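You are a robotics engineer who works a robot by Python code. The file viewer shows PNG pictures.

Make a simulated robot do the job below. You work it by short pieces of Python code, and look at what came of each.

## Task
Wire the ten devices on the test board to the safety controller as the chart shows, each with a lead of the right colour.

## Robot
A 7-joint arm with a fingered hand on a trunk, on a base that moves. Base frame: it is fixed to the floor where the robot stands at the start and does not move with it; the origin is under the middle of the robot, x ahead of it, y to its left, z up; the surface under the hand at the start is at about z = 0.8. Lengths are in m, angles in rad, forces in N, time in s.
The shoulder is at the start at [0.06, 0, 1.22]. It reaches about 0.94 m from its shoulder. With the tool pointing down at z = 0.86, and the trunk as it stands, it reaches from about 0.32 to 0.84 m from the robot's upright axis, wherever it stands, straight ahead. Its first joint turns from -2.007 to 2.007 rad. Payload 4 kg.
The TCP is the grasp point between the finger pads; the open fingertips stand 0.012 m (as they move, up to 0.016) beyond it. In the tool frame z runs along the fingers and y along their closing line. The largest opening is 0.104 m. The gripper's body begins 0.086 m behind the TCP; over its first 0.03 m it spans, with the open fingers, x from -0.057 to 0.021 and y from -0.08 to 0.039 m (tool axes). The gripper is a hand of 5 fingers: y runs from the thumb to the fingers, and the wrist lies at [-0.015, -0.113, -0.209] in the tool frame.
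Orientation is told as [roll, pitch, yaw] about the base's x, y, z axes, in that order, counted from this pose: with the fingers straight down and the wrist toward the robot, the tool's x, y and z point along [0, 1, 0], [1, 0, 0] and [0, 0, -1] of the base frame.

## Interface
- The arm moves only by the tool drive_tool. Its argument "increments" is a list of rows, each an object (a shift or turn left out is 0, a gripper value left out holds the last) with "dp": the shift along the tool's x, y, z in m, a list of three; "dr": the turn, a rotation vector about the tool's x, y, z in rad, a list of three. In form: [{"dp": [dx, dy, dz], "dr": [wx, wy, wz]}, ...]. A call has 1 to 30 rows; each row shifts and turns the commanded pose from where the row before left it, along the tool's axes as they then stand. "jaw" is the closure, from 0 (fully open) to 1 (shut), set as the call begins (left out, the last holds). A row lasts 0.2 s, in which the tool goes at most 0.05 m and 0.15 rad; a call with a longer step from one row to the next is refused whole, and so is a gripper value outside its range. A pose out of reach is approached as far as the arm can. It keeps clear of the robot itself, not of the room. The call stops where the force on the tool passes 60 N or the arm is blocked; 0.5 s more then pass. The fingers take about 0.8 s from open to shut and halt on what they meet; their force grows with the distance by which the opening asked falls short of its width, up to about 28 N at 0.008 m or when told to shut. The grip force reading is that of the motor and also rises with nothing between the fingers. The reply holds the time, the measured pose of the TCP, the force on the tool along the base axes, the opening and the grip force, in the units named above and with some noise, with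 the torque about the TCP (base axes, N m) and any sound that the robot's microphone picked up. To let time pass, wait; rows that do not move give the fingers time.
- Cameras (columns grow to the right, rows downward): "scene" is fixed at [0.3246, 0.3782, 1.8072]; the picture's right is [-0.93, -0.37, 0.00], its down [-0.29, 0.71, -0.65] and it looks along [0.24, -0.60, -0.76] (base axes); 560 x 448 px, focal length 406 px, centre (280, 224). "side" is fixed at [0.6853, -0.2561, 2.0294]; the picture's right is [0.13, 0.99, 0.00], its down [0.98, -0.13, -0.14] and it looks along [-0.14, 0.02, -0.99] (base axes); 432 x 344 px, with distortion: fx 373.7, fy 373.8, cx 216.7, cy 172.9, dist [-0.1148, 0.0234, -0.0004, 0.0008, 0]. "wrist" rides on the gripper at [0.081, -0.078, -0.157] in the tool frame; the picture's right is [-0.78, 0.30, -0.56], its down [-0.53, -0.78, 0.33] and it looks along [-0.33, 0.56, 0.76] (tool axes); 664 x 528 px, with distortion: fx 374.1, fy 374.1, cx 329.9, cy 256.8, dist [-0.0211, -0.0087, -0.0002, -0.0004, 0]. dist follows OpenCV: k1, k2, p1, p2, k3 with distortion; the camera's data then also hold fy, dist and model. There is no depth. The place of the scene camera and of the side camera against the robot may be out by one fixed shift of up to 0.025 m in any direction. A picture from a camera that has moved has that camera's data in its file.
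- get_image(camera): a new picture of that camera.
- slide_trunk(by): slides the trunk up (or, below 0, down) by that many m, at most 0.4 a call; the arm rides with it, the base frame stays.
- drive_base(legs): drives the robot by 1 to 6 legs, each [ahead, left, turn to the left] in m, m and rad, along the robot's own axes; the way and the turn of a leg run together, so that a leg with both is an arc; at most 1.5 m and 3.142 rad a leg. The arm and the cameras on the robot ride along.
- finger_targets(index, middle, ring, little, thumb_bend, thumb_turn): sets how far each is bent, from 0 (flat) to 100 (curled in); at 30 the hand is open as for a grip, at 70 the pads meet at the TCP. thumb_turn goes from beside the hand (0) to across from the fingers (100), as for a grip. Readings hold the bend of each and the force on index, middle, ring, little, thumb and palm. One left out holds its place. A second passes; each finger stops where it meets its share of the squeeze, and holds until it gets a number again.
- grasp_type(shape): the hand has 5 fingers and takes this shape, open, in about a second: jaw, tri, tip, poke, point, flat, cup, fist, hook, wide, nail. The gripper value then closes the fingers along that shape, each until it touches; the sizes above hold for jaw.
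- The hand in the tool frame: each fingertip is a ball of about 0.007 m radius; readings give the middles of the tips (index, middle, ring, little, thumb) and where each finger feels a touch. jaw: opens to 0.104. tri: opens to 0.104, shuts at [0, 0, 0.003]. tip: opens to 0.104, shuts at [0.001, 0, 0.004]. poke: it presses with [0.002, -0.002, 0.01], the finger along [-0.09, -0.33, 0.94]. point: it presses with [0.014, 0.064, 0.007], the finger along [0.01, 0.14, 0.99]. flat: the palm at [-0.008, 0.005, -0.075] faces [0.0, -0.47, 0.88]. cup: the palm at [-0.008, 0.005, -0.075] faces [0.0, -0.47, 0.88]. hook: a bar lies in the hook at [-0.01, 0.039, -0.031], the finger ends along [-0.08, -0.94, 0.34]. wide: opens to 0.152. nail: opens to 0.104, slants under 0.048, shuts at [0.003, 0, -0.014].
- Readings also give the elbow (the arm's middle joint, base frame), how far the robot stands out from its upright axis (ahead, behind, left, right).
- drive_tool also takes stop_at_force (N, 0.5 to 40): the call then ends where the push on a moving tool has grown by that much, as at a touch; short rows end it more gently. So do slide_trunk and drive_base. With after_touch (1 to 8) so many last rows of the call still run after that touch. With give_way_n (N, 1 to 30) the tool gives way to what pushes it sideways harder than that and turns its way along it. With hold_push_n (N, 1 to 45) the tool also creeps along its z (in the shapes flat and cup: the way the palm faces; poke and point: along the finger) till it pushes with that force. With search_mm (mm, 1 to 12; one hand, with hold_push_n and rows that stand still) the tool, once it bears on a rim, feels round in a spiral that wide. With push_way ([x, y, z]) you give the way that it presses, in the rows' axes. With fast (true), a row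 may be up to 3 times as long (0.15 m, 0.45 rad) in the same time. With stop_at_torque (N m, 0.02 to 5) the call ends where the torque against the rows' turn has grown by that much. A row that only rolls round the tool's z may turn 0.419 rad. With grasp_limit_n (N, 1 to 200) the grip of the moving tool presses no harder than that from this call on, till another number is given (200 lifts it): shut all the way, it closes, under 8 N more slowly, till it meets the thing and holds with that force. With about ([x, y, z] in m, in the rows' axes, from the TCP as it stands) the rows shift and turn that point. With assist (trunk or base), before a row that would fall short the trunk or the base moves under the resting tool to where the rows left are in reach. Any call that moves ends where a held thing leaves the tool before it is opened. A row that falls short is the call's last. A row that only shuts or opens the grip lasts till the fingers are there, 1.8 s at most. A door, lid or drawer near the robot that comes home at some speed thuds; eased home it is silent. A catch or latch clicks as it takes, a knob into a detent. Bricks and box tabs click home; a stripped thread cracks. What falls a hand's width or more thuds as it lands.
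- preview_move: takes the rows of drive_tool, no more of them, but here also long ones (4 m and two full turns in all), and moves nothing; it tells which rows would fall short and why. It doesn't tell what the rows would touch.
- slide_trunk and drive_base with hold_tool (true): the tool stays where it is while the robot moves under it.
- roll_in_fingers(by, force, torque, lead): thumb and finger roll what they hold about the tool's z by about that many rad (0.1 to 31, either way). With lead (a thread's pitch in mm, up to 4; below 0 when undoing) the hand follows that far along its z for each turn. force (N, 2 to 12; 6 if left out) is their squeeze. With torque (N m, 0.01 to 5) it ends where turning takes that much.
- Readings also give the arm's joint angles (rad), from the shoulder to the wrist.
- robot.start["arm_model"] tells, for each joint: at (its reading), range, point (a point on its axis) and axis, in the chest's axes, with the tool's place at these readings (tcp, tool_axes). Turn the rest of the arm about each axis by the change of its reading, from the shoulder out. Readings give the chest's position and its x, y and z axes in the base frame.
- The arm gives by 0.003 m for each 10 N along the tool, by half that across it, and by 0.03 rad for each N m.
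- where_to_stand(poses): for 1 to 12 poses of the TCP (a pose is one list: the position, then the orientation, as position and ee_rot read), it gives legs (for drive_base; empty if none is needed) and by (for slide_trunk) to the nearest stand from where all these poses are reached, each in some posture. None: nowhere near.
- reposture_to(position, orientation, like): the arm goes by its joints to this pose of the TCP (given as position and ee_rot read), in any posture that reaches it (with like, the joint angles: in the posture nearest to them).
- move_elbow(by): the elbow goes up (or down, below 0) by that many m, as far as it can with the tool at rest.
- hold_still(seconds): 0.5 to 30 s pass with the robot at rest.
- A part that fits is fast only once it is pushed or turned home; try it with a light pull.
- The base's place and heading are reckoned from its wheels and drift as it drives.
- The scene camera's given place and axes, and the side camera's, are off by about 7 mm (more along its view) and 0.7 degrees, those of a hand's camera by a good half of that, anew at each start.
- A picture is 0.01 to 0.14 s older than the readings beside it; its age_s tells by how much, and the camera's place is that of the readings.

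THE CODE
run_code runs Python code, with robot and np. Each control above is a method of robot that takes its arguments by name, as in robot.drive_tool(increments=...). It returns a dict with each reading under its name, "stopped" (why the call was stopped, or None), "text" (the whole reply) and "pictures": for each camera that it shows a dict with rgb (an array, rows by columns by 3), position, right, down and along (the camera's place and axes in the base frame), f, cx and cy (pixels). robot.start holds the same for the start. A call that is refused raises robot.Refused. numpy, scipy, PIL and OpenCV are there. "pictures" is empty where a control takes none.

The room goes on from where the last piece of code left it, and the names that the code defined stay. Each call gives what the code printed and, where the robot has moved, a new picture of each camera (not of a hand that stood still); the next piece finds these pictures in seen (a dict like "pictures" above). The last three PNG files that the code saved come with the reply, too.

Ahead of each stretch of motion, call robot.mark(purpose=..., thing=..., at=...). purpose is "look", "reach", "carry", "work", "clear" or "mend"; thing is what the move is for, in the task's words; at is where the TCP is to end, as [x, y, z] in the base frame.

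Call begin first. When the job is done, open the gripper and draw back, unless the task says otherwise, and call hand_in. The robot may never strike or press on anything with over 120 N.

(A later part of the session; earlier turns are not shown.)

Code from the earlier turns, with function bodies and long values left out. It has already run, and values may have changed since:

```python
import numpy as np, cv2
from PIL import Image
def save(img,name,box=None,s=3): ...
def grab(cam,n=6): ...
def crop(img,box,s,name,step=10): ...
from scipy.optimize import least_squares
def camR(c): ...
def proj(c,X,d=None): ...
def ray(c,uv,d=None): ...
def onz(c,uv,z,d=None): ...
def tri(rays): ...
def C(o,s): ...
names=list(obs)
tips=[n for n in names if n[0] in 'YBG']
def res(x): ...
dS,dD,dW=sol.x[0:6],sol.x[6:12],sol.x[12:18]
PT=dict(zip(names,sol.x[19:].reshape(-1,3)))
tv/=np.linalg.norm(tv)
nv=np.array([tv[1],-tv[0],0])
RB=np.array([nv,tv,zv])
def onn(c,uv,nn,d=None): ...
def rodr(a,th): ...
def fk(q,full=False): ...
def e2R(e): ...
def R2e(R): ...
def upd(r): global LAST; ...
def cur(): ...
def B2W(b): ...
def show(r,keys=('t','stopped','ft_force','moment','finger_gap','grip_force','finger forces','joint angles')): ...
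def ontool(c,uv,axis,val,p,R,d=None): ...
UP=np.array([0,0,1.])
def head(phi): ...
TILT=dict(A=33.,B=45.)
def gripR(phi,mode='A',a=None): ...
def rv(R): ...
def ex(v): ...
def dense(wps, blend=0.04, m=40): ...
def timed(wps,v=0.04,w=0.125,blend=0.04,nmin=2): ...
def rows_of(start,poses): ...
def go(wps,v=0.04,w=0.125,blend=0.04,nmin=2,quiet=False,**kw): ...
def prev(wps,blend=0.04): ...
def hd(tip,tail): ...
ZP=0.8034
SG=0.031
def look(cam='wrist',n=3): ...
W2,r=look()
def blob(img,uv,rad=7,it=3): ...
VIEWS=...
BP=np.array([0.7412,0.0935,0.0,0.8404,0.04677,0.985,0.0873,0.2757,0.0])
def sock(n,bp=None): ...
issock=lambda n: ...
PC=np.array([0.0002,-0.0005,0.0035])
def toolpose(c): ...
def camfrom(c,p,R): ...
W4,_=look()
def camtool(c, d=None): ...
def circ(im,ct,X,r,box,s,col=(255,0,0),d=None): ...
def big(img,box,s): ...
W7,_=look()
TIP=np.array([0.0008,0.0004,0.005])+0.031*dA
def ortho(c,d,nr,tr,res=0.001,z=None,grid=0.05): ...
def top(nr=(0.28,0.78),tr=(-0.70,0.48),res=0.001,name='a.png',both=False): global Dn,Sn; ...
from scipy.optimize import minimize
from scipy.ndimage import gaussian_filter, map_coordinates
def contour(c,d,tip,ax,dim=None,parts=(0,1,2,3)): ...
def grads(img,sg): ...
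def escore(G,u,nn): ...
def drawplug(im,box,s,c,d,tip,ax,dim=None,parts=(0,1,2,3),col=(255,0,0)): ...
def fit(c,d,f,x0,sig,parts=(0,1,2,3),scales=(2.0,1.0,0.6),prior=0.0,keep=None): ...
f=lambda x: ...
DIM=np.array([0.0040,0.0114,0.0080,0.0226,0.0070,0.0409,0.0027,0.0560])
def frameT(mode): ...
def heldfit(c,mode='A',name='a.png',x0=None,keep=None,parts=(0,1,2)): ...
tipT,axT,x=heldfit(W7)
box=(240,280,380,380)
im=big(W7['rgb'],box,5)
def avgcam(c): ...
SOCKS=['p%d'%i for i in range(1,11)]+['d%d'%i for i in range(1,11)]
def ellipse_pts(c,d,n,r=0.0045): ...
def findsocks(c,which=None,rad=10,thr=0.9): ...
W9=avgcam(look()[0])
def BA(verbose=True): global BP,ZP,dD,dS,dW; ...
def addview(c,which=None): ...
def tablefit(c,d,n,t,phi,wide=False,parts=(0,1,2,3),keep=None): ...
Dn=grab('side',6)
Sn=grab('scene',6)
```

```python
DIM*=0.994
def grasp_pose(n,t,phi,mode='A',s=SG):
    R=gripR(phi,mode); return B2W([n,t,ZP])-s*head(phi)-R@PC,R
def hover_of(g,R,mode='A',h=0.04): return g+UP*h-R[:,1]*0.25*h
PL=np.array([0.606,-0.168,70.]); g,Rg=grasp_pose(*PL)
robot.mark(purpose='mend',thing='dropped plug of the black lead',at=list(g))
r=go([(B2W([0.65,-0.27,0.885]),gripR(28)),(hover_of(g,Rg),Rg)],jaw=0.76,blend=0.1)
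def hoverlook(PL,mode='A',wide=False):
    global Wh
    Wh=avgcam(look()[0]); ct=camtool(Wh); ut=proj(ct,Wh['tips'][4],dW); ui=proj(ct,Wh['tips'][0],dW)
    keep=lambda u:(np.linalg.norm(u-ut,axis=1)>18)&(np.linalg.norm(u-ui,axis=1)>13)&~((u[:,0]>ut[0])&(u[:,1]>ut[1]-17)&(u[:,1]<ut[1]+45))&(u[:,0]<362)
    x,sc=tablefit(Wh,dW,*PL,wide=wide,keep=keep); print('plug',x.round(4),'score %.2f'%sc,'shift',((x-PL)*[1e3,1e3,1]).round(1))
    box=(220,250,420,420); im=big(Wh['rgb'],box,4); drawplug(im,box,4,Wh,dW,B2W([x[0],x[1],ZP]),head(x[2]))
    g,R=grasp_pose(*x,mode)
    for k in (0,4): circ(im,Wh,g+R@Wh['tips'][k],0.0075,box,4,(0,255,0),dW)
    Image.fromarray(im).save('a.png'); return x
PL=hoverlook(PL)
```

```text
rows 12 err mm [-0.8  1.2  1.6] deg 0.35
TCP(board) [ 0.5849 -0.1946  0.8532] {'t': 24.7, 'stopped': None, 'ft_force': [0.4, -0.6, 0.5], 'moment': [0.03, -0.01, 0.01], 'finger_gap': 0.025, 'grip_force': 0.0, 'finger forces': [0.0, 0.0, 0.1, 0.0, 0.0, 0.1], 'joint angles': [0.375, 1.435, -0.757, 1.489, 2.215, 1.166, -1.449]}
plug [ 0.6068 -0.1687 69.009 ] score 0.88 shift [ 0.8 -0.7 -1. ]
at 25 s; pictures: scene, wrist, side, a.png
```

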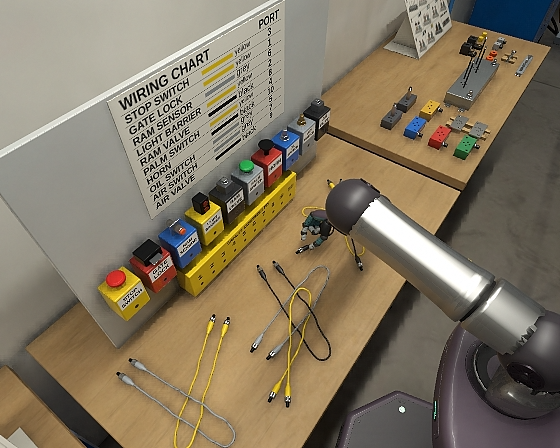

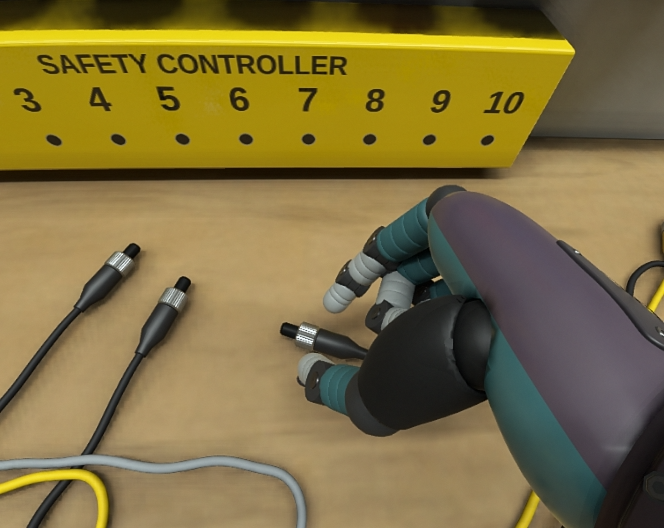

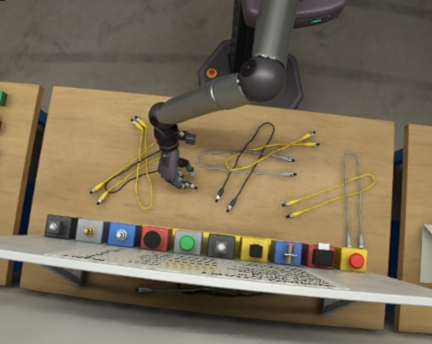

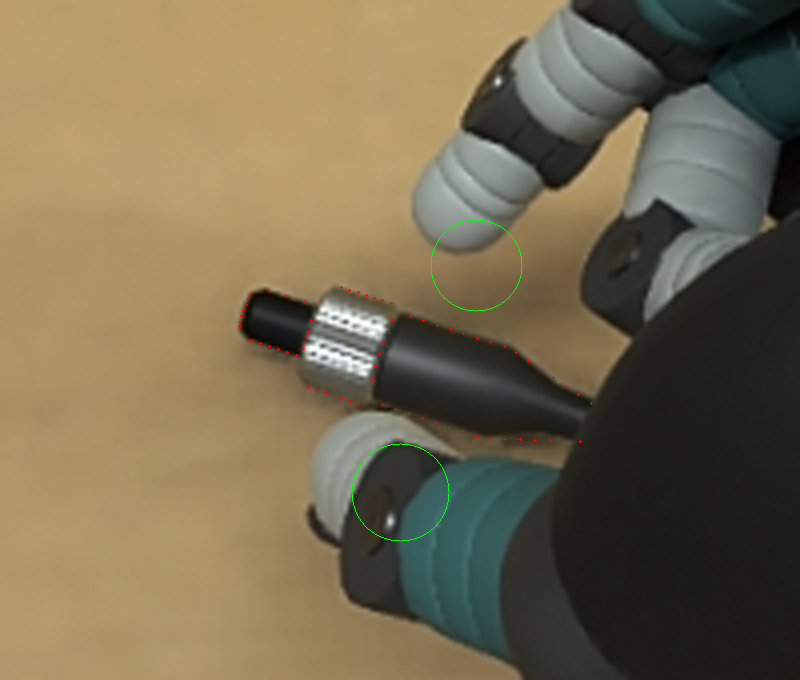

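```python
addview(Wh)
def descend(PL,mode='A',F=5.0,s=SG,side=0.0):
    g,R=grasp_pose(*PL,mode,s); g=g+side*R[:,1]
    p,Rc=cur(); off=p-Wh['ap']     # the TCP reading against the pose the picture was judged from
    r=go([(g+off+UP*0.018,R),(g+off-UP*0.007,R)],v=0.005,blend=0.008,stop_at_force=F)
    print('pinch above axis mm %.1f'%(((cur()[0]+cur()[1]@PC)[2]-ZP)*1e3)); return r
r=descend(PL); print(r['text'])
W10=avgcam(look()[0]); crop(W10['rgb'],(220,250,420,420),4,'a.png')
```

```text
rows 13 err mm [ 1.3 -1.5  8. ] deg 0.3
TCP(board) [ 0.5965 -0.201   0.8122] {'t': 27.7, 'stopped': "stopped in row 12: the force on the tool changed by as much as was asked; the commanded pose now lies on the row's line, as far along as the tool got", 'ft_force': [-0.5, 0.3, 1.3], 'moment': [-0.02, 0.02, 0.02], 'finger_gap': 0.0272, 'grip_force': 0.1, 'finger forces': [0.0, 0.0, 0.0, 0.1, 1.1, 0.0], 'joint angles': [0.415, 1.525, -0.71, 1.381, 2.267, 1.11, -1.471]}
pinch above axis mm 0.6
t: 27.7
position: [0.5295, -0.3404, 0.8122]
ee_rot: [0.573, -0.004, -0.611]
ft_force: [-0.5, 0.3, 1.3]
moment: [-0.02, 0.02, 0.02]
finger_gap: 0.0272
grip_force: 0.1
shape: tip
bend: [60.0, 93.0, 95.0, 96.0, 60.0, 100.0]
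finger forces: [0.0, 0.0, 0.0, 0.1, 1.1, 0.0]
fingertips: [[-0.0002, 0.0189, 0.0035], [-0.0088, -0.0039, -0.0473], [-0.0253, -0.0066, -0.0546], [-0.036, -0.0082, -0.0601], [-0.0003, -0.0196, 0.003]]
touch: [-, -, -, -, [-0.0046, -0.0225, 0.0114]]
joint angles: [0.415, 1.525, -0.71, 1.381, 2.267, 1.11, -1.471]
elbow: [0.3785, -0.1397, 1.2367]
joints allow a turn about the tool's z of: [2.618, -1.396]
trunk travel left (down, up): [-0.802, 0.188]
robot x, y, heading: [0.0015, 0.0028, -0.003]
stands out: [0.563, 0.276, 0.276, 0.434]
chest position: [0.0018, -0.0002, 1.2215]
chest axes: [[1.0, 0.0001, -0.0016], [-0.0001, 1.0, 0.0006], [0.0016, -0.0006, 1.0]]
stopped in row 12: the force on the tool changed by as much as was asked; the commanded pose now lies on the row's line, as far along as the tool got
at 28 s; pictures: scene, wrist, side, a.png
```

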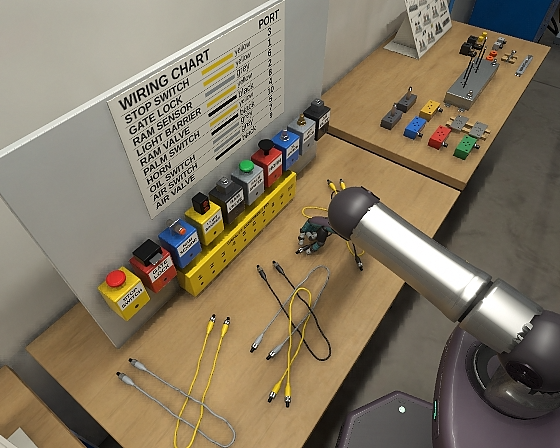

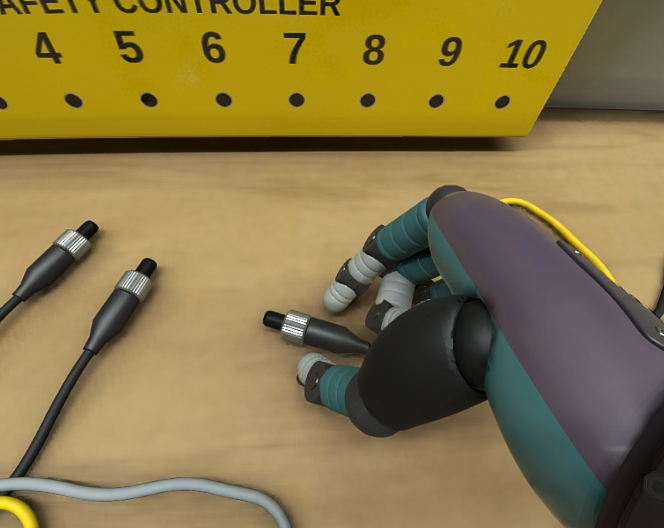

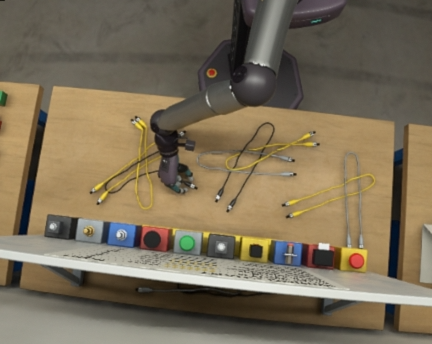

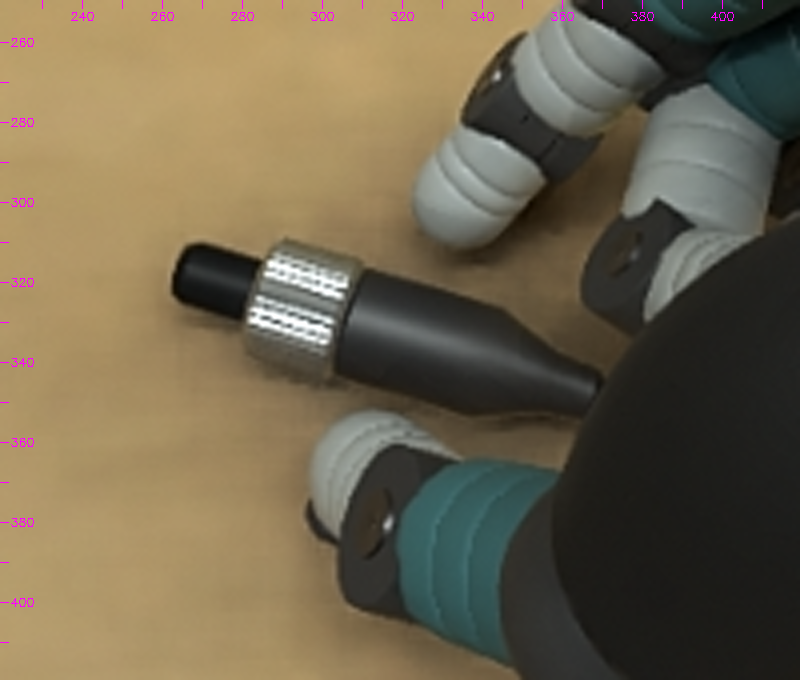

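```python
ROLL=dict(A=5.0,B=-5.0)
def gripR(phi,mode='A',a=None,roll=None):
    a=np.radians(TILT[mode] if a is None else a); f=head(phi)
    x=np.cos(a)*f+np.sin(a)*UP; z=np.sin(a)*f-np.cos(a)*UP
    if mode=='B': x=-x
    return ex(f*np.radians(ROLL[mode] if roll is None else roll))@np.array([x,np.cross(z,x),z]).T
ZP=0.808
p,R=cur(); Rg=gripR(PL[2]); g,_=grasp_pose(*PL)
tgt=p.copy(); tgt[2]-=0.0028
r=go([(tgt,Rg)],nmin=2)
r=upd(robot.drive_tool(increments=[dict(dp=[0,0,0])],jaw=1.0)); show(r); print(r['fingertips'],r.get('touch'))
def checkheld(mode='A',x0=None,name='a.png'):
    global Wc,TIP,AXT
    Wc=avgcam(look()[0]); TIP,AXT,x=heldfit(Wc,mode,x0=x0)
    box=(200,260,380,390); im=big(Wc['rgb'],box,4); drawplug(im,box,4,camtool(Wc),dW,TIP,AXT,parts=(0,1,2)); Image.fromarray(im).save(name); return x
x=checkheld()
```

```text
rows 2 err mm [-0.9 -1.3  3.8] deg 0.41
TCP(board) [ 0.5956 -0.2022  0.8132] {'t': 28.7, 'stopped': None, 'ft_force': [1.2, -1.0, 8.4], 'moment': [-0.09, -0.14, -0.04], 'finger_gap': 0.0235, 'grip_force': 0.1, 'finger forces': [7.2, 0.1, 0.1, 0.1, 0.0, 0.0], 'joint angles': [0.417, 1.52, -0.73, 1.339, 2.159, 1.086, -1.34]}
TCP(board) [ 0.5958 -0.2009  0.8119] {'t': 30.1, 'stopped': None, 'ft_force': [0.2, -0.3, 5.1], 'moment': [0.02, -0.02, -0.02], 'finger_gap': 0.007, 'grip_force': 27.7, 'finger forces': [26.6, 0.0, 0.1, 0.0, 26.8, 0.0], 'joint angles': [0.417, 1.52, -0.73, 1.335, 2.155, 1.084, -1.337]}
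[[0.0014, 0.0095, 0.0037], [-0.0097, -0.0032, -0.0534], [-0.0255, -0.0066, -0.0602], [-0.0363, -0.0068, -0.0661], [0.0005, -0.0127, 0.0034]] [[-0.0007, 0.0074, 0.003], None, None, None, [0.0002, -0.0069, 0.0042]]
held: s 30.5 left 0.2 up -0.7 mm, yaw 0.1 pitch -0.8 deg, score 0.90
at 30 s; pictures: scene, wrist, side, a.png
```

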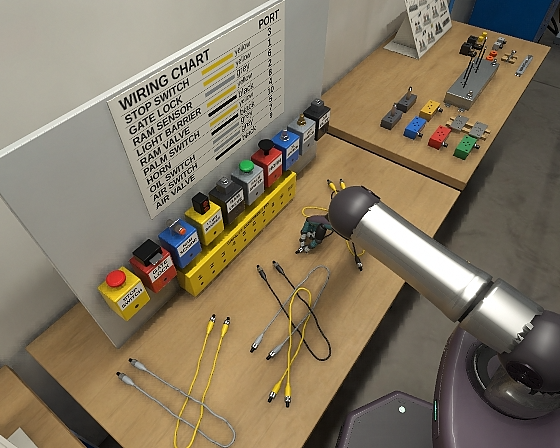

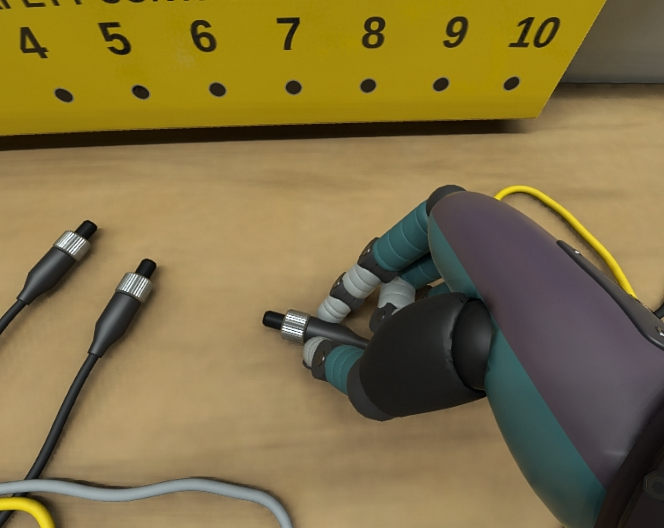

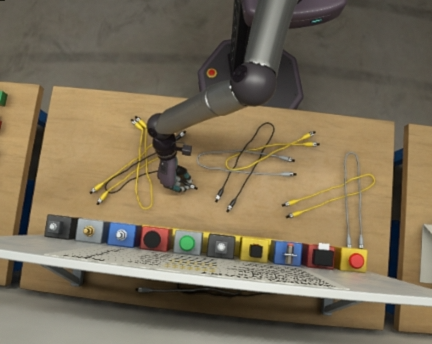

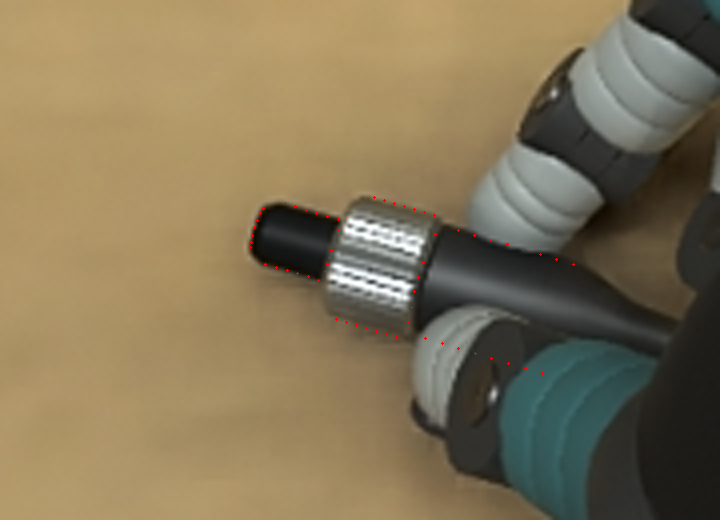

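```python
addview(Wc)
ROLL=dict(A=3.0,B=-3.0)
def frameT(mode):
    R=gripR(0,mode,roll=0); return R.T@nv,R.T@tv,R.T@UP
def align(mode,roll=None):
    R=gripR(0,mode,roll=roll); a=R@AXT; w=np.cross(a,nv); return ex(w)@R
def prepose(n,mode,gap=0.015,roll=None):
    R=align(mode,roll); return sock(n)-gap*nv-R@TIP,R
robot.mark(purpose='carry',thing='black lead to port 10',at=list(sock('p10')-0.02*nv))
p,R=cur()
r=go([(p+UP*0.04,R),(B2W([0.645,-0.27,0.865]),gripR(33)),prepose('p10','A')],v=0.03,w=0.1,blend=0.05)
print(r['fingertips'],r.get('touch'))
x=checkheld(x0=x); print({k:v[1:] for k,v in findsocks(Wc).items()})
```

```text
rows 15 err mm [ 0.4  0.9 -2.6] deg 0.33
TCP(board) [ 0.6923 -0.3265  0.8461] {'t': 33.5, 'stopped': None, 'ft_force': [0.4, -0.5, -0.3], 'moment': [0.05, -0.04, -0.01], 'finger_gap': 0.0089, 'grip_force': 12.3, 'finger forces': [11.5, 0.0, 0.0, 0.0, 11.5, 0.0], 'joint angles': [0.365, 1.459, -0.592, 1.124, 2.527, -0.007, -0.757]}
[[0.0014, 0.0095, 0.0037], [-0.0086, -0.0023, -0.059], [-0.026, -0.0042, -0.0656], [-0.0378, -0.005, -0.0703], [0.0011, -0.0118, 0.0026]] [[0.0, 0.0068, 0.0045], None, None, None, [-0.0001, -0.0068, 0.0034]]
held: s 31.6 left -0.2 up -4.1 mm, yaw -1.3 pitch 0.9 deg, score 1.05
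{'p8': (np.float64(3.24), array([ 1.9, -0.6]), np.float64(1.02)), 'p9': (np.float64(3.27), array([ 1.4, -0.1]), np.float64(1.01)), 'p10': (np.float64(2.92), array([ 0.9, -0. ]), np.float64(0.99))}
at 34 s; pictures: scene, wrist, side, a.png
```

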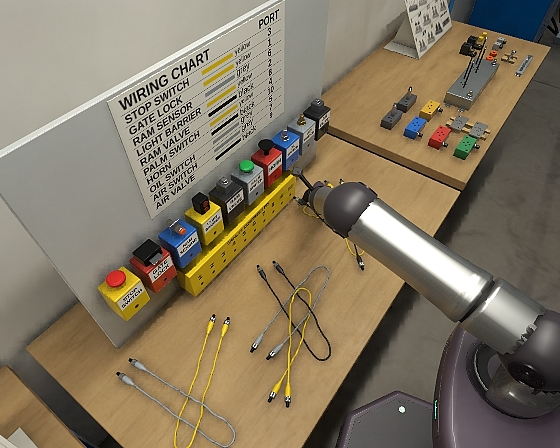

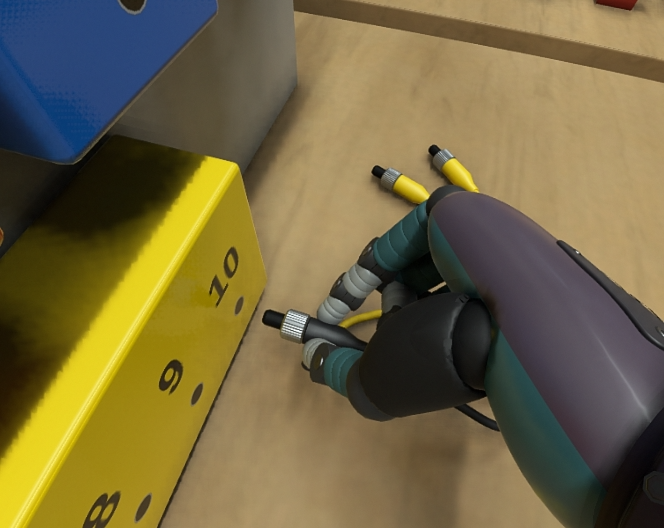

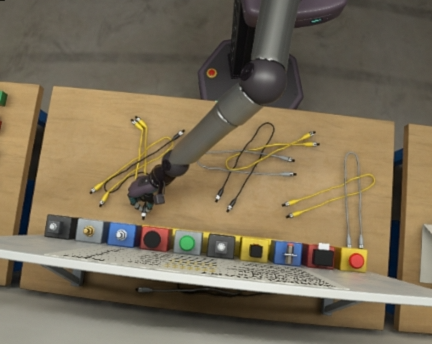

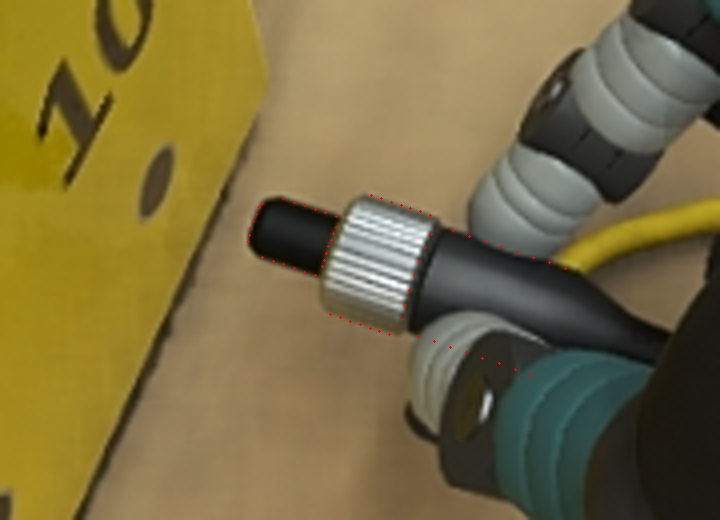

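```python
def heldfit(c,mode='A',x0=None,keep=None,parts=(0,1,2),up0=-0.001):
    F,Lf,U=frameT(mode); pc=np.array([0.0008,-0.001,0.0033]); ct=camtool(c)
    def f(x):
        ax=F+np.radians(x[3])*Lf+np.radians(x[4])*U; ax/=np.linalg.norm(ax); return pc+x[1]*Lf+x[2]*U+x[0]*ax,ax,DIM
    ui,ut=proj(ct,c['tips'][0],dW),proj(ct,c['tips'][4],dW)
    kp=keep or (lambda u:(np.linalg.norm(u-ut,axis=1)>18)&(u[:,0]<ui[0]-9)&~((u[:,0]>ut[0])&(u[:,1]>ut[1]-19))|((u[:,0]>ui[0]+9)&(u[:,1]<ut[1]-21)))
    best=None
    for s0 in ([0.027,0.031,0.035] if x0 is None else [x0[0]]):
      for l0 in (-0.001,0.001):
        x,sc=fit(ct,dW,f,np.array([s0,l0,up0,0,0.]),np.array([0.0008,0.0006,0.0015,1.5,2.0]),parts=parts,prior=np.array([0,0.0005,0.004,0.002,0.004]),keep=kp)
        if best is None or sc>best[1]: best=(x,sc)
    x,sc=best; tip,ax,_=f(x)
    print('held: s %.1f left %.1f up %.1f mm, yaw %.1f pitch %.1f deg, score %.2f'%(x[0]*1e3,x[1]*1e3,x[2]*1e3,x[3],x[4],sc))
    return tip,ax,x
def pnp(c,which=None,thr=1.5,rad=10):
    o=findsocks(c,which,thr=thr,rad=rad); ns=list(o)
    if not ns: print('no socket seen'); return c['ap'],c['aR'],o
    Y=np.array([sock(n) for n in ns]); U=np.array([o[n][0] for n in ns])
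    def pose(e): return c['ap']+e[:3],ex(e[3:])@c['aR']
    def res(e): return np.r_[((proj(camfrom(c,*pose(e)),Y,dW)-U)/0.25).ravel(),e[:3]/PSIG[0],e[3:]/PSIG[1]]
    s=least_squares(res,np.zeros(6),x_scale=0.001,loss='soft_l1',f_scale=2)
    print('pnp',ns,'shift mm',(RB@s.x[:3]*1e3).round(1),'mrad',(RB@s.x[3:]*1e3).round(1),'max res %.1f'%np.abs(s.fun[:-6]).max())
    return (*pose(s.x),o)
PSIG=[0.0012,0.003]
def relative(n,which=None):
    global TP
    p,R,o=pnp(Wc,which); TP=(p,R); d=RB@(sock(n)-(p+R@TIP)); a=RB@R@AXT
    print('socket - tip (n,t,z) mm',(d*1e3).round(1),'axis yaw/pitch deg',np.degrees(a[1:]).round(1)); return d,a
BA()
x=checkheld(); d,a=relative('p10')
```

```text
rms [0.28 0.26 0.43 0.46 0.16 0.32 0.21 0.45 0.36] 
dW [-0.0016 -0.0024  0.0046 -0.0017  0.0023  0.0016] dS [ 0.0067 -0.0025  0.0161 -0.0077 -0.0024 -0.0018] dD [-0.0056 -0.0027  0.0114  0.0016 -0.0044  0.0012] 
ZP 0.809 BP [ 7.3988e-01  8.8470e-02 -9.6000e-04  8.4598e-01  4.6000e-02  9.8820e-01
  8.5940e-02  2.6851e-01 -2.6000e-04]
[[ 0.2  0.1  0.4 -0.4  0.2  0.4]
 [ 0.   0.4 -0.  -0.9  0.2 -0. ]
 [-0.2  0.2  0.  -0.1 -0.   0.1]
 [-0.6  0.5  0.2 -0.6  0.9  0. ]
 [ 0.1 -0.6 -0.1  0.5 -0.4 -0.6]]
held: s 31.5 left 0.5 up -2.4 mm, yaw -1.2 pitch -0.2 deg, score 1.00
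pnp ['p8', 'p9', 'p10'] shift mm [0.2 0.3 0.7] mrad [-0.1 -0.2 -1. ] max res 0.5
socket - tip (n,t,z) mm [13.7 -0.2  3.7] axis yaw/pitch deg [-1.   0.3]
at 34 s; pictures: a.png
```

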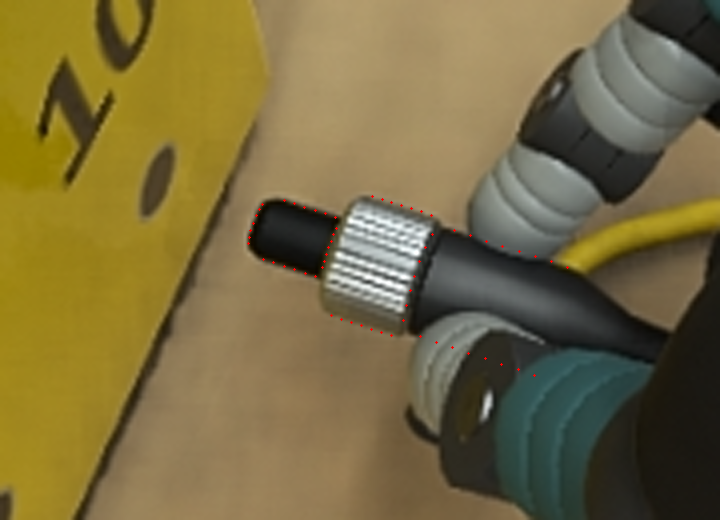

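```python
robot.mark(purpose='work',thing='plug black lead into port 10',at=list(sock('p10')-0.02*nv))
p,R=cur(); p_pre=p.copy()
q1=p+B2W([0.008,-0.0005,0.003]); q2=p+B2W([0.0137+0.013,-0.0005,0.003])
r=go([(q1,R),(q2,R)],v=0.003,blend=0.002,stop_at_force=6.0); print(r['text'])
print('moved',(RB@(cur()[0]-p_pre)*1e3).round(1))
x=checkheld(); d,a=relative('p10',['p8','p9'])
```

```text
rows 11 err mm [-4.6 -1.8  0.4] deg 0.34
TCP(board) [ 0.7145 -0.3288  0.8495] {'t': 36.7, 'stopped': "stopped in row 11: the force on the tool changed by as much as was asked; the commanded pose now lies on the row's line, as far along as the tool got", 'ft_force': [-1.6, -0.1, -0.2], 'moment': [0.0, -0.01, -0.01], 'finger_gap': 0.0082, 'grip_force': 5.5, 'finger forces': [0.1, 0.1, 0.0, 0.0, 0.0, 0.1], 'joint angles': [0.421, 1.459, -0.504, 1.025, 2.484, -0.089, -0.791]}
t: 36.7
position: [0.6127, -0.4931, 0.8495]
ee_rot: [0.589, 0.058, -1.813]
ft_force: [-1.6, -0.1, -0.2]
moment: [0.0, -0.01, -0.01]
finger_gap: 0.0082
grip_force: 5.5
shape: tip
bend: [71.0, 99.0, 100.0, 100.0, 68.0, 100.0]
finger forces: [0.1, 0.1, 0.0, 0.0, 0.0, 0.1]
fingertips: [[0.0023, 0.0043, 0.0017], [-0.0093, -0.0025, -0.0556], [-0.0255, -0.0043, -0.0629], [-0.037, -0.007, -0.068], [-0.0029, -0.0047, 0.0003]]
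joint angles: [0.421, 1.459, -0.504, 1.025, 2.484, -0.089, -0.791]
elbow: [0.3758, -0.1436, 1.2648]
joints allow a turn about the tool's z of: [1.047, -0.524]
trunk travel left (down, up): [-0.804, 0.186]
robot x, y, heading: [0.0015, 0.0028, -0.003]
stands out: [0.624, 0.276, 0.276, 0.527]
chest position: [0.0018, -0.0006, 1.2242]
chest axes: [[1.0, 0.0002, -0.0018], [-0.0002, 1.0, 0.0006], [0.0018, -0.0006, 1.0]]
stopped in row 11: the force on the tool changed by as much as was asked; the commanded pose now lies on the row's line, as far along as the tool got
moved [22.1 -2.3  3.4]
held: s 33.5 left 1.1 up -2.7 mm, yaw -1.1 pitch -3.2 deg, score 0.51
pnp ['p9'] shift mm [-0.3  1.3 -0.2] mrad [-0.   0.   0.3] max res 0.1
socket - tip (n,t,z) mm [-10.6  -0.2   2.4] axis yaw/pitch deg [-0.6 -2.4]
at 37 s; pictures: scene, wrist, side, a.png
```

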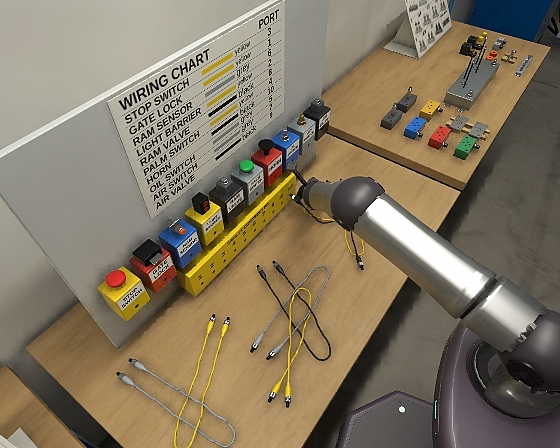

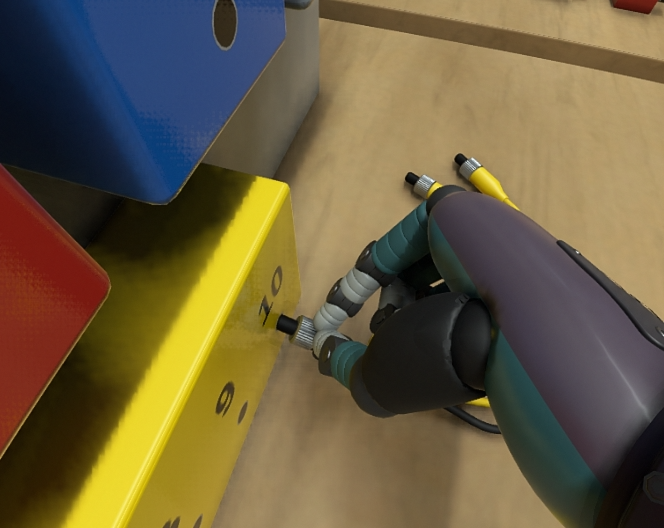

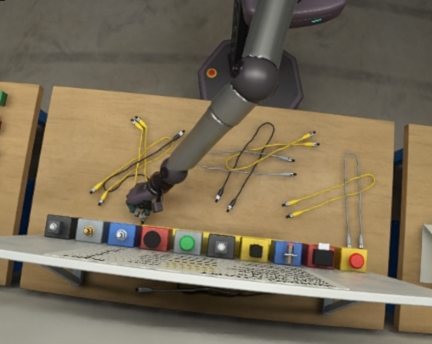

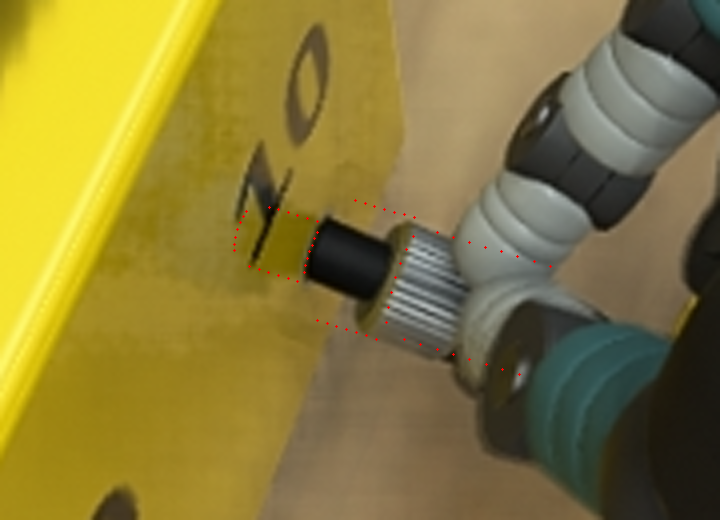

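```python
W11=avgcam(look(n=5)[0]); p,R,o=pnp(W11); c=camfrom(W11,p,R); print({k:v[1:] for k,v in o.items()})
def axis_of(yaw,pitch): return np.cos(np.radians(pitch))*head(yaw)+np.sin(np.radians(pitch))*UP
f=lambda x:(sock('p10')+B2W(x[:3]),axis_of(x[3],x[4]),DIM)
for pit in (10,20,30):
    x,sc=fit(c,dW,f,np.array([0.001,0,0,0,pit]),np.array([0.0007,0.0007,0.001,2,3]),parts=(0,1),prior=np.array([0,0.002,0.01,0,0]),keep=lambda u:u[:,0]<312); print(x.round(4),sc)
box=(240,280,360,380); im=big(c['rgb'],box,7); drawplug(im,box,7,c,dW,*f(x),parts=(0,1,2,3))
for u in ellipse_pts(c,dW,'p10')[1]: cv2.circle(im,(int((u[0]-box[0])*7),int((u[1]-box[1])*7)),1,(0,255,0),-1)
Image.fromarray(im).save('a.png')
Sn=grab('scene',8); crop(Sn['rgb'],(275,165,345,230),10,'b.png')
```

```text
pnp ['p9', 'p10', 'd8'] shift mm [-0.7  1.3  0.2] mrad [-0.8  0.  -0.9] max res 0.6
{'p9': (np.float64(2.76), array([-0. , -3.4]), np.float64(0.99)), 'p10': (np.float64(2.77), array([-0.5, -2.3]), np.float64(0.92)), 'd8': (np.float64(2.76), array([ 0. , -2.7]), np.float64(1.0))}
[ 1.70000e-03 -3.00000e-04 -3.00000e-04 -7.92400e-01  1.58693e+01] 0.8368196549553466
[ 1.80000e-03 -3.00000e-04 -3.00000e-04 -8.31100e-01  1.57984e+01] 0.8368297714309328
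[ 1.8000e-03 -3.0000e-04 -3.0000e-04 -8.3700e-01  1.5807e+01] 0.8368274181412154
at 37 s; pictures: a.png, b.png
```

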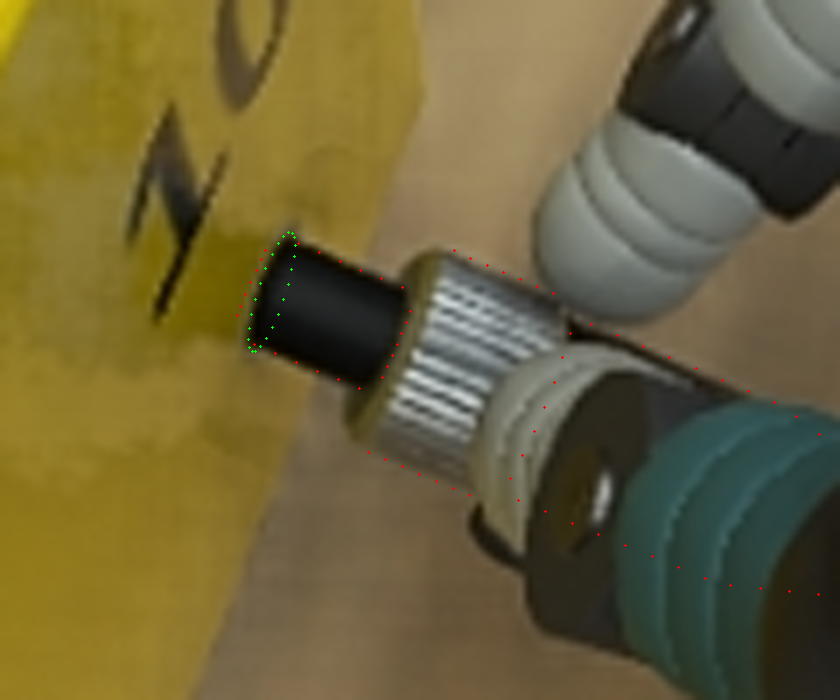

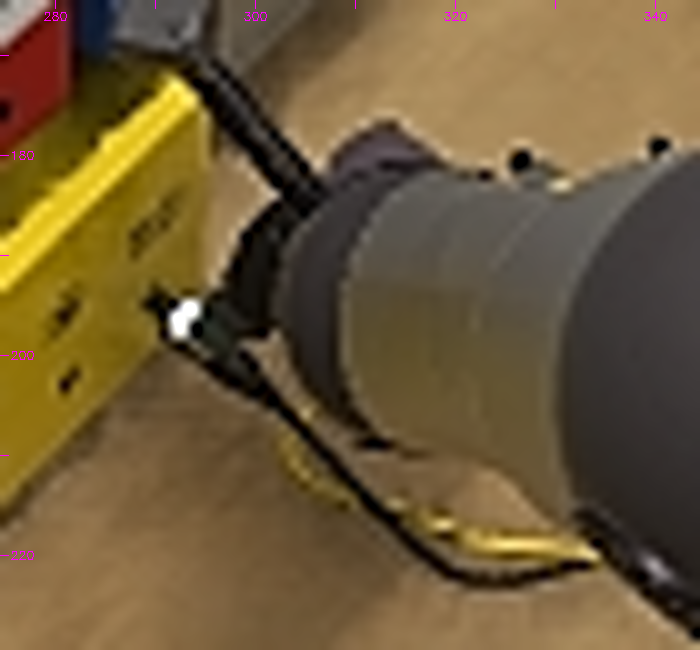

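```python
robot.mark(purpose='mend',thing='slipped plug of the black lead at port 10',at=list(sock('p10')-0.03*nv))
r=upd(robot.drive_tool(increments=[dict(dp=[0,0,0])],jaw=0.76)); show(r); print(r['fingertips'],r.get('touch'))
W12=avgcam(look(n=3)[0]); p,R,o=pnp(W12,['p9','d8']); c=camfrom(W12,p,R)
x,sc=fit(c,dW,f,np.array([0.001,0,0,0,15]),np.array([0.0007,0.0007,0.001,2,3]),parts=(0,1,2),prior=np.array([0,0.002,0.01,0,0])); print(x.round(4),sc)
box=(240,270,400,400); im=big(c['rgb'],box,5); drawplug(im,box,5,c,dW,*f(x),parts=(0,1,2,3)); Image.fromarray(im).save('a.png')
```

```text
TCP(board) [ 0.7133 -0.3272  0.8489] {'t': 38.5, 'stopped': None, 'ft_force': [-0.4, 0.3, -0.5], 'moment': [-0.01, 0.02, -0.02], 'finger_gap': 0.0237, 'grip_force': 0.2, 'finger forces': [0.0, 0.0, 0.1, 0.0, 0.0, 0.0], 'joint angles': [0.415, 1.461, -0.51, 1.028, 2.485, -0.086, -0.785]}
[[-0.0003, 0.0191, 0.0041], [-0.0087, -0.0039, -0.0476], [-0.0251, -0.0071, -0.0547], [-0.0355, -0.0076, -0.0616], [-0.0004, -0.0199, 0.0031]] None
pnp ['p9', 'd8'] shift mm [0.3 0.8 0. ] mrad [ 0.1 -0.2 -0. ] max res 0.1
[ 1.5000e-03  2.0000e-04 -0.0000e+00 -6.2000e+00  9.9951e+00] 0.23536651369676595
at 39 s; pictures: scene, wrist, side, a.png
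```

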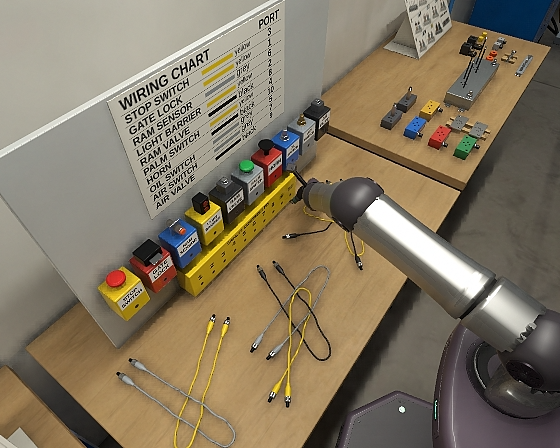

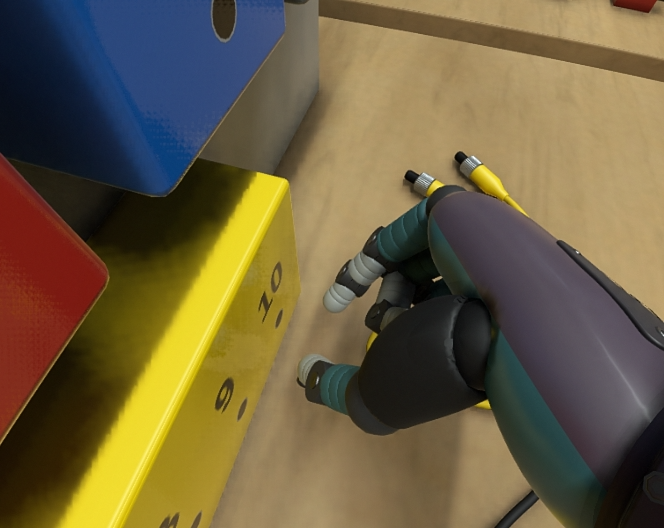

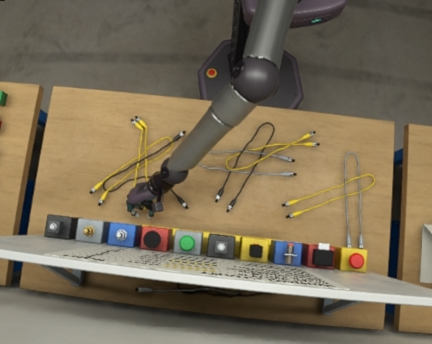

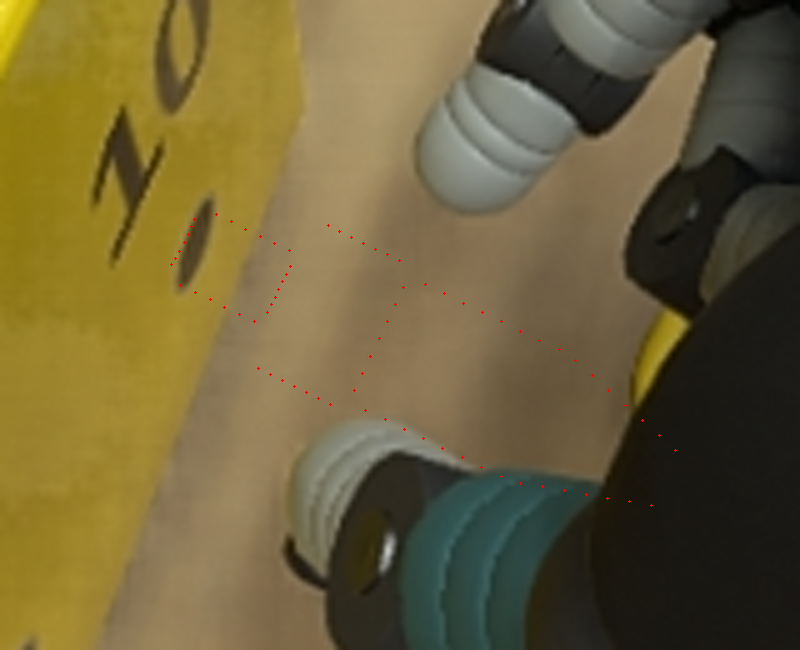

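```python
ZP=0.808
top(nr=(0.35,0.78),tr=(-0.58,0.0),res=0.0008,both=True)
```

```text
at 39 s; pictures: a.png
```

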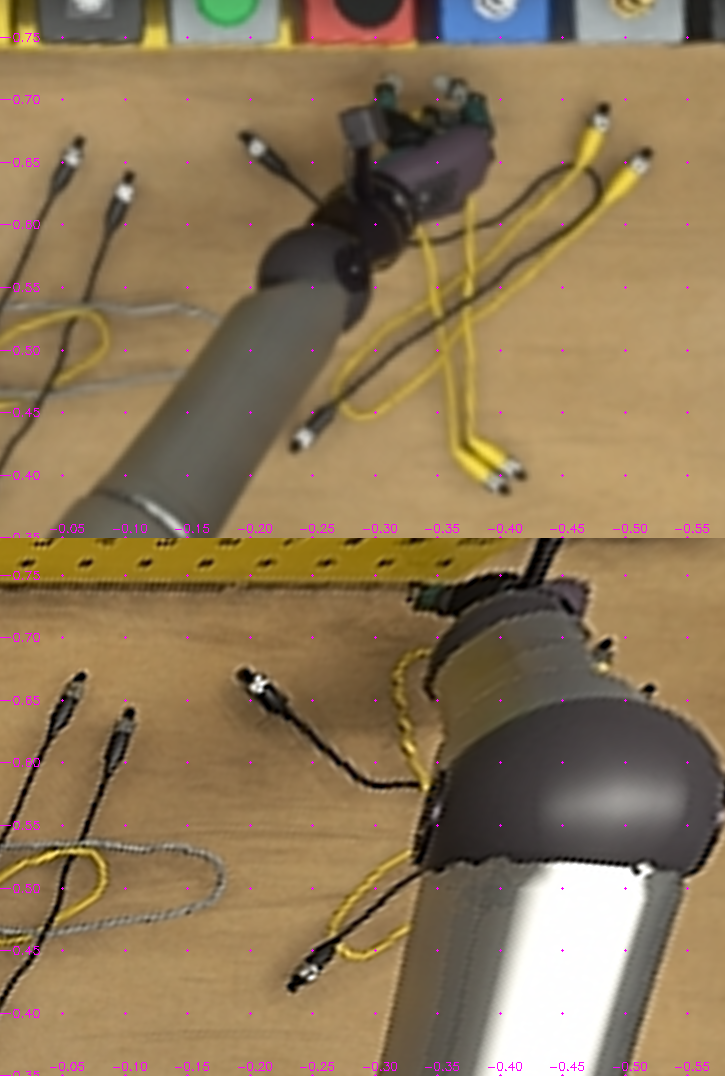

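```python
def locate(n,t,phi,cams='DS'):
    out=[]
    for k in cams:
        c,d=(Dn,dD) if k=='D' else (Sn,dS); x,sc=tablefit(c,d,n,t,phi,True); print(k,x.round(4),round(sc,2)); out.append(x)
    return np.mean(out,0)
PL=locate(0.674,-0.191,45); g,Rg=grasp_pose(*PL)
robot.mark(purpose='mend',thing='dropped plug of the black lead',at=list(g))
p,R=cur()
r=go([(p-0.03*nv+UP*0.02,R),(hover_of(g,Rg),Rg)],jaw=0.76,blend=0.03)
PL=hoverlook(PL)
```

```text
D [ 0.6739 -0.1924 47.6845] 1.01
S [ 0.6735 -0.1918 47.6661] 1.34
rows 10 err mm [0.4 0.7 0.2] deg 0.42
TCP(board) [ 0.6449 -0.2095  0.8515] {'t': 41.1, 'stopped': None, 'ft_force': [-0.3, -0.2, 0.1], 'moment': [0.01, -0.03, 0.0], 'finger_gap': 0.0236, 'grip_force': 0.1, 'finger forces': [0.1, 0.0, 0.0, 0.1, 0.1, 0.0], 'joint angles': [0.241, 1.47, -0.803, 1.429, 2.398, 0.841, -1.105]}
plug [ 0.6741 -0.1915 47.4507] score 0.96 shift [ 0.4  0.6 -0.2]
at 41 s; pictures: scene, wrist, side, a.png
```

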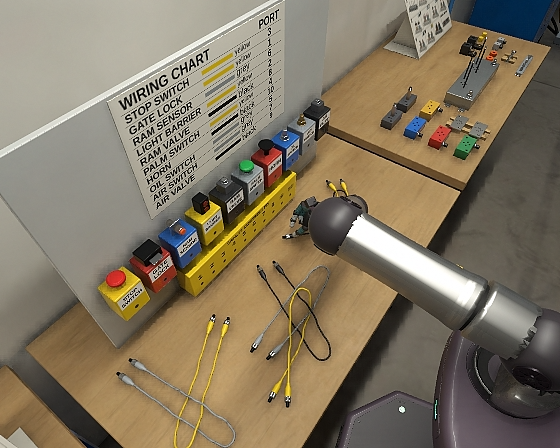

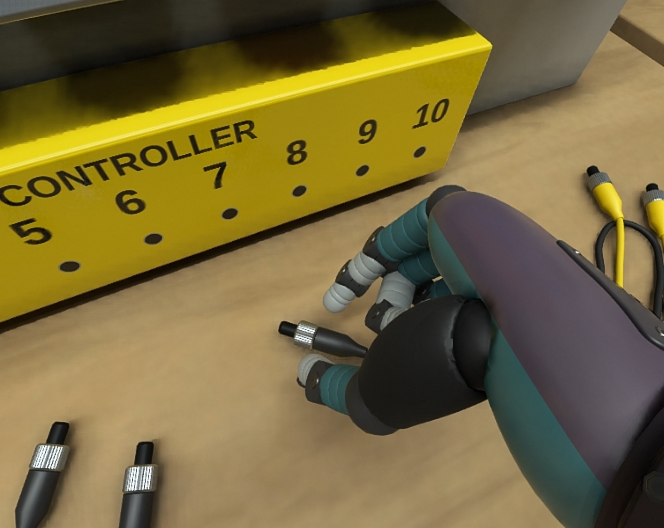

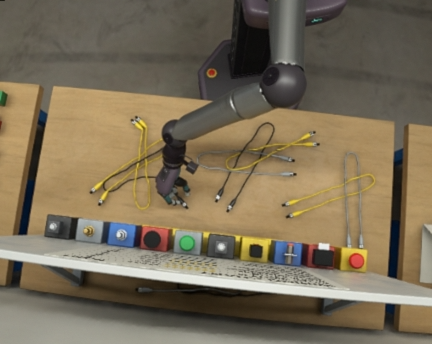

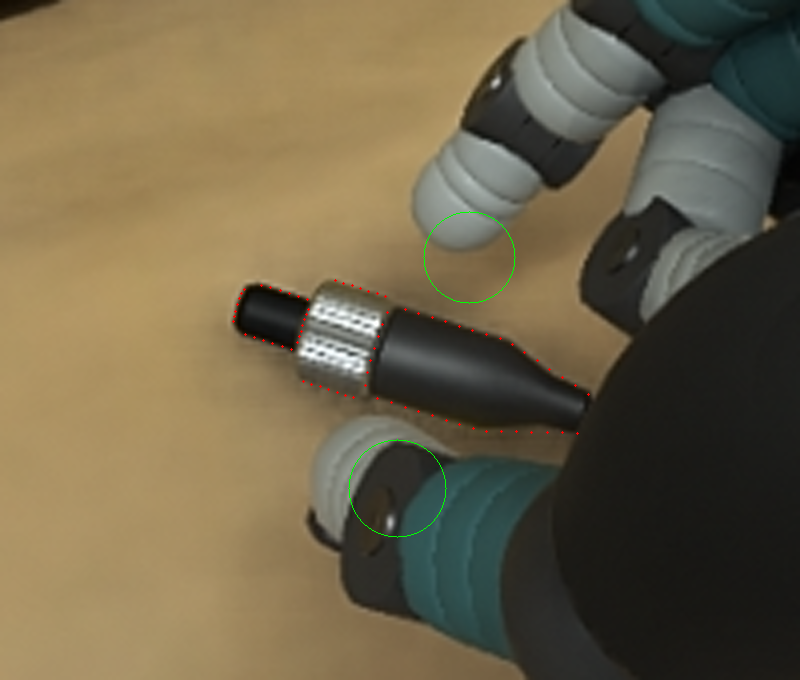

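```python
addview(Wh)
g,R=grasp_pose(*PL); off=cur()[0]-Wh['ap']
r=go([(g+off+UP*0.018,R),(g+off-UP*0.004,R)],v=0.008,blend=0.008)
print('pinch above axis mm %.1f'%(((cur()[0]+cur()[1]@PC)[2]-ZP)*1e3)); print(r['fingertips'],r.get('touch'))
W13=avgcam(look()[0]); p,R,o=pnp(W13); print('pnp pinch above axis %.1f'%(((p+R@PC)[2]-ZP)*1e3))
x=heldfit(W13,keep=lambda u:u[:,0]<355,parts=(0,1,2,3))
```

```text
rows 8 err mm [ 2.2 -2.1  5.5] deg 0.79
TCP(board) [ 0.6539 -0.2186  0.8123] {'t': 43.0, 'stopped': None, 'ft_force': [0.2, -2.1, 12.1], 'moment': [-0.22, -0.13, -0.04], 'finger_gap': 0.025, 'grip_force': 0.1, 'finger forces': [13.3, 0.0, 0.0, 0.1, 0.0, 0.1], 'joint angles': [0.295, 1.569, -0.77, 1.309, 2.45, 0.817, -1.129]}
pinch above axis mm 1.5
[[0.0011, 0.0187, 0.0039], [-0.0087, -0.0039, -0.0476], [-0.0251, -0.0071, -0.0547], [-0.0355, -0.0076, -0.0616], [-0.0004, -0.0199, 0.0031]] [[-0.0033, 0.0184, 0.0109], None, None, None, None]
pnp ['p6', 'p7', 'p8', 'p9', 'p10'] shift mm [-0.6  1.  -0.4] mrad [-0.1  0.1  0.1] max res 0.4
pnp pinch above axis 1.1
held: s 31.1 left 0.2 up -2.4 mm, yaw 0.4 pitch -0.7 deg, score 0.95
at 43 s; pictures: scene, wrist, side
```

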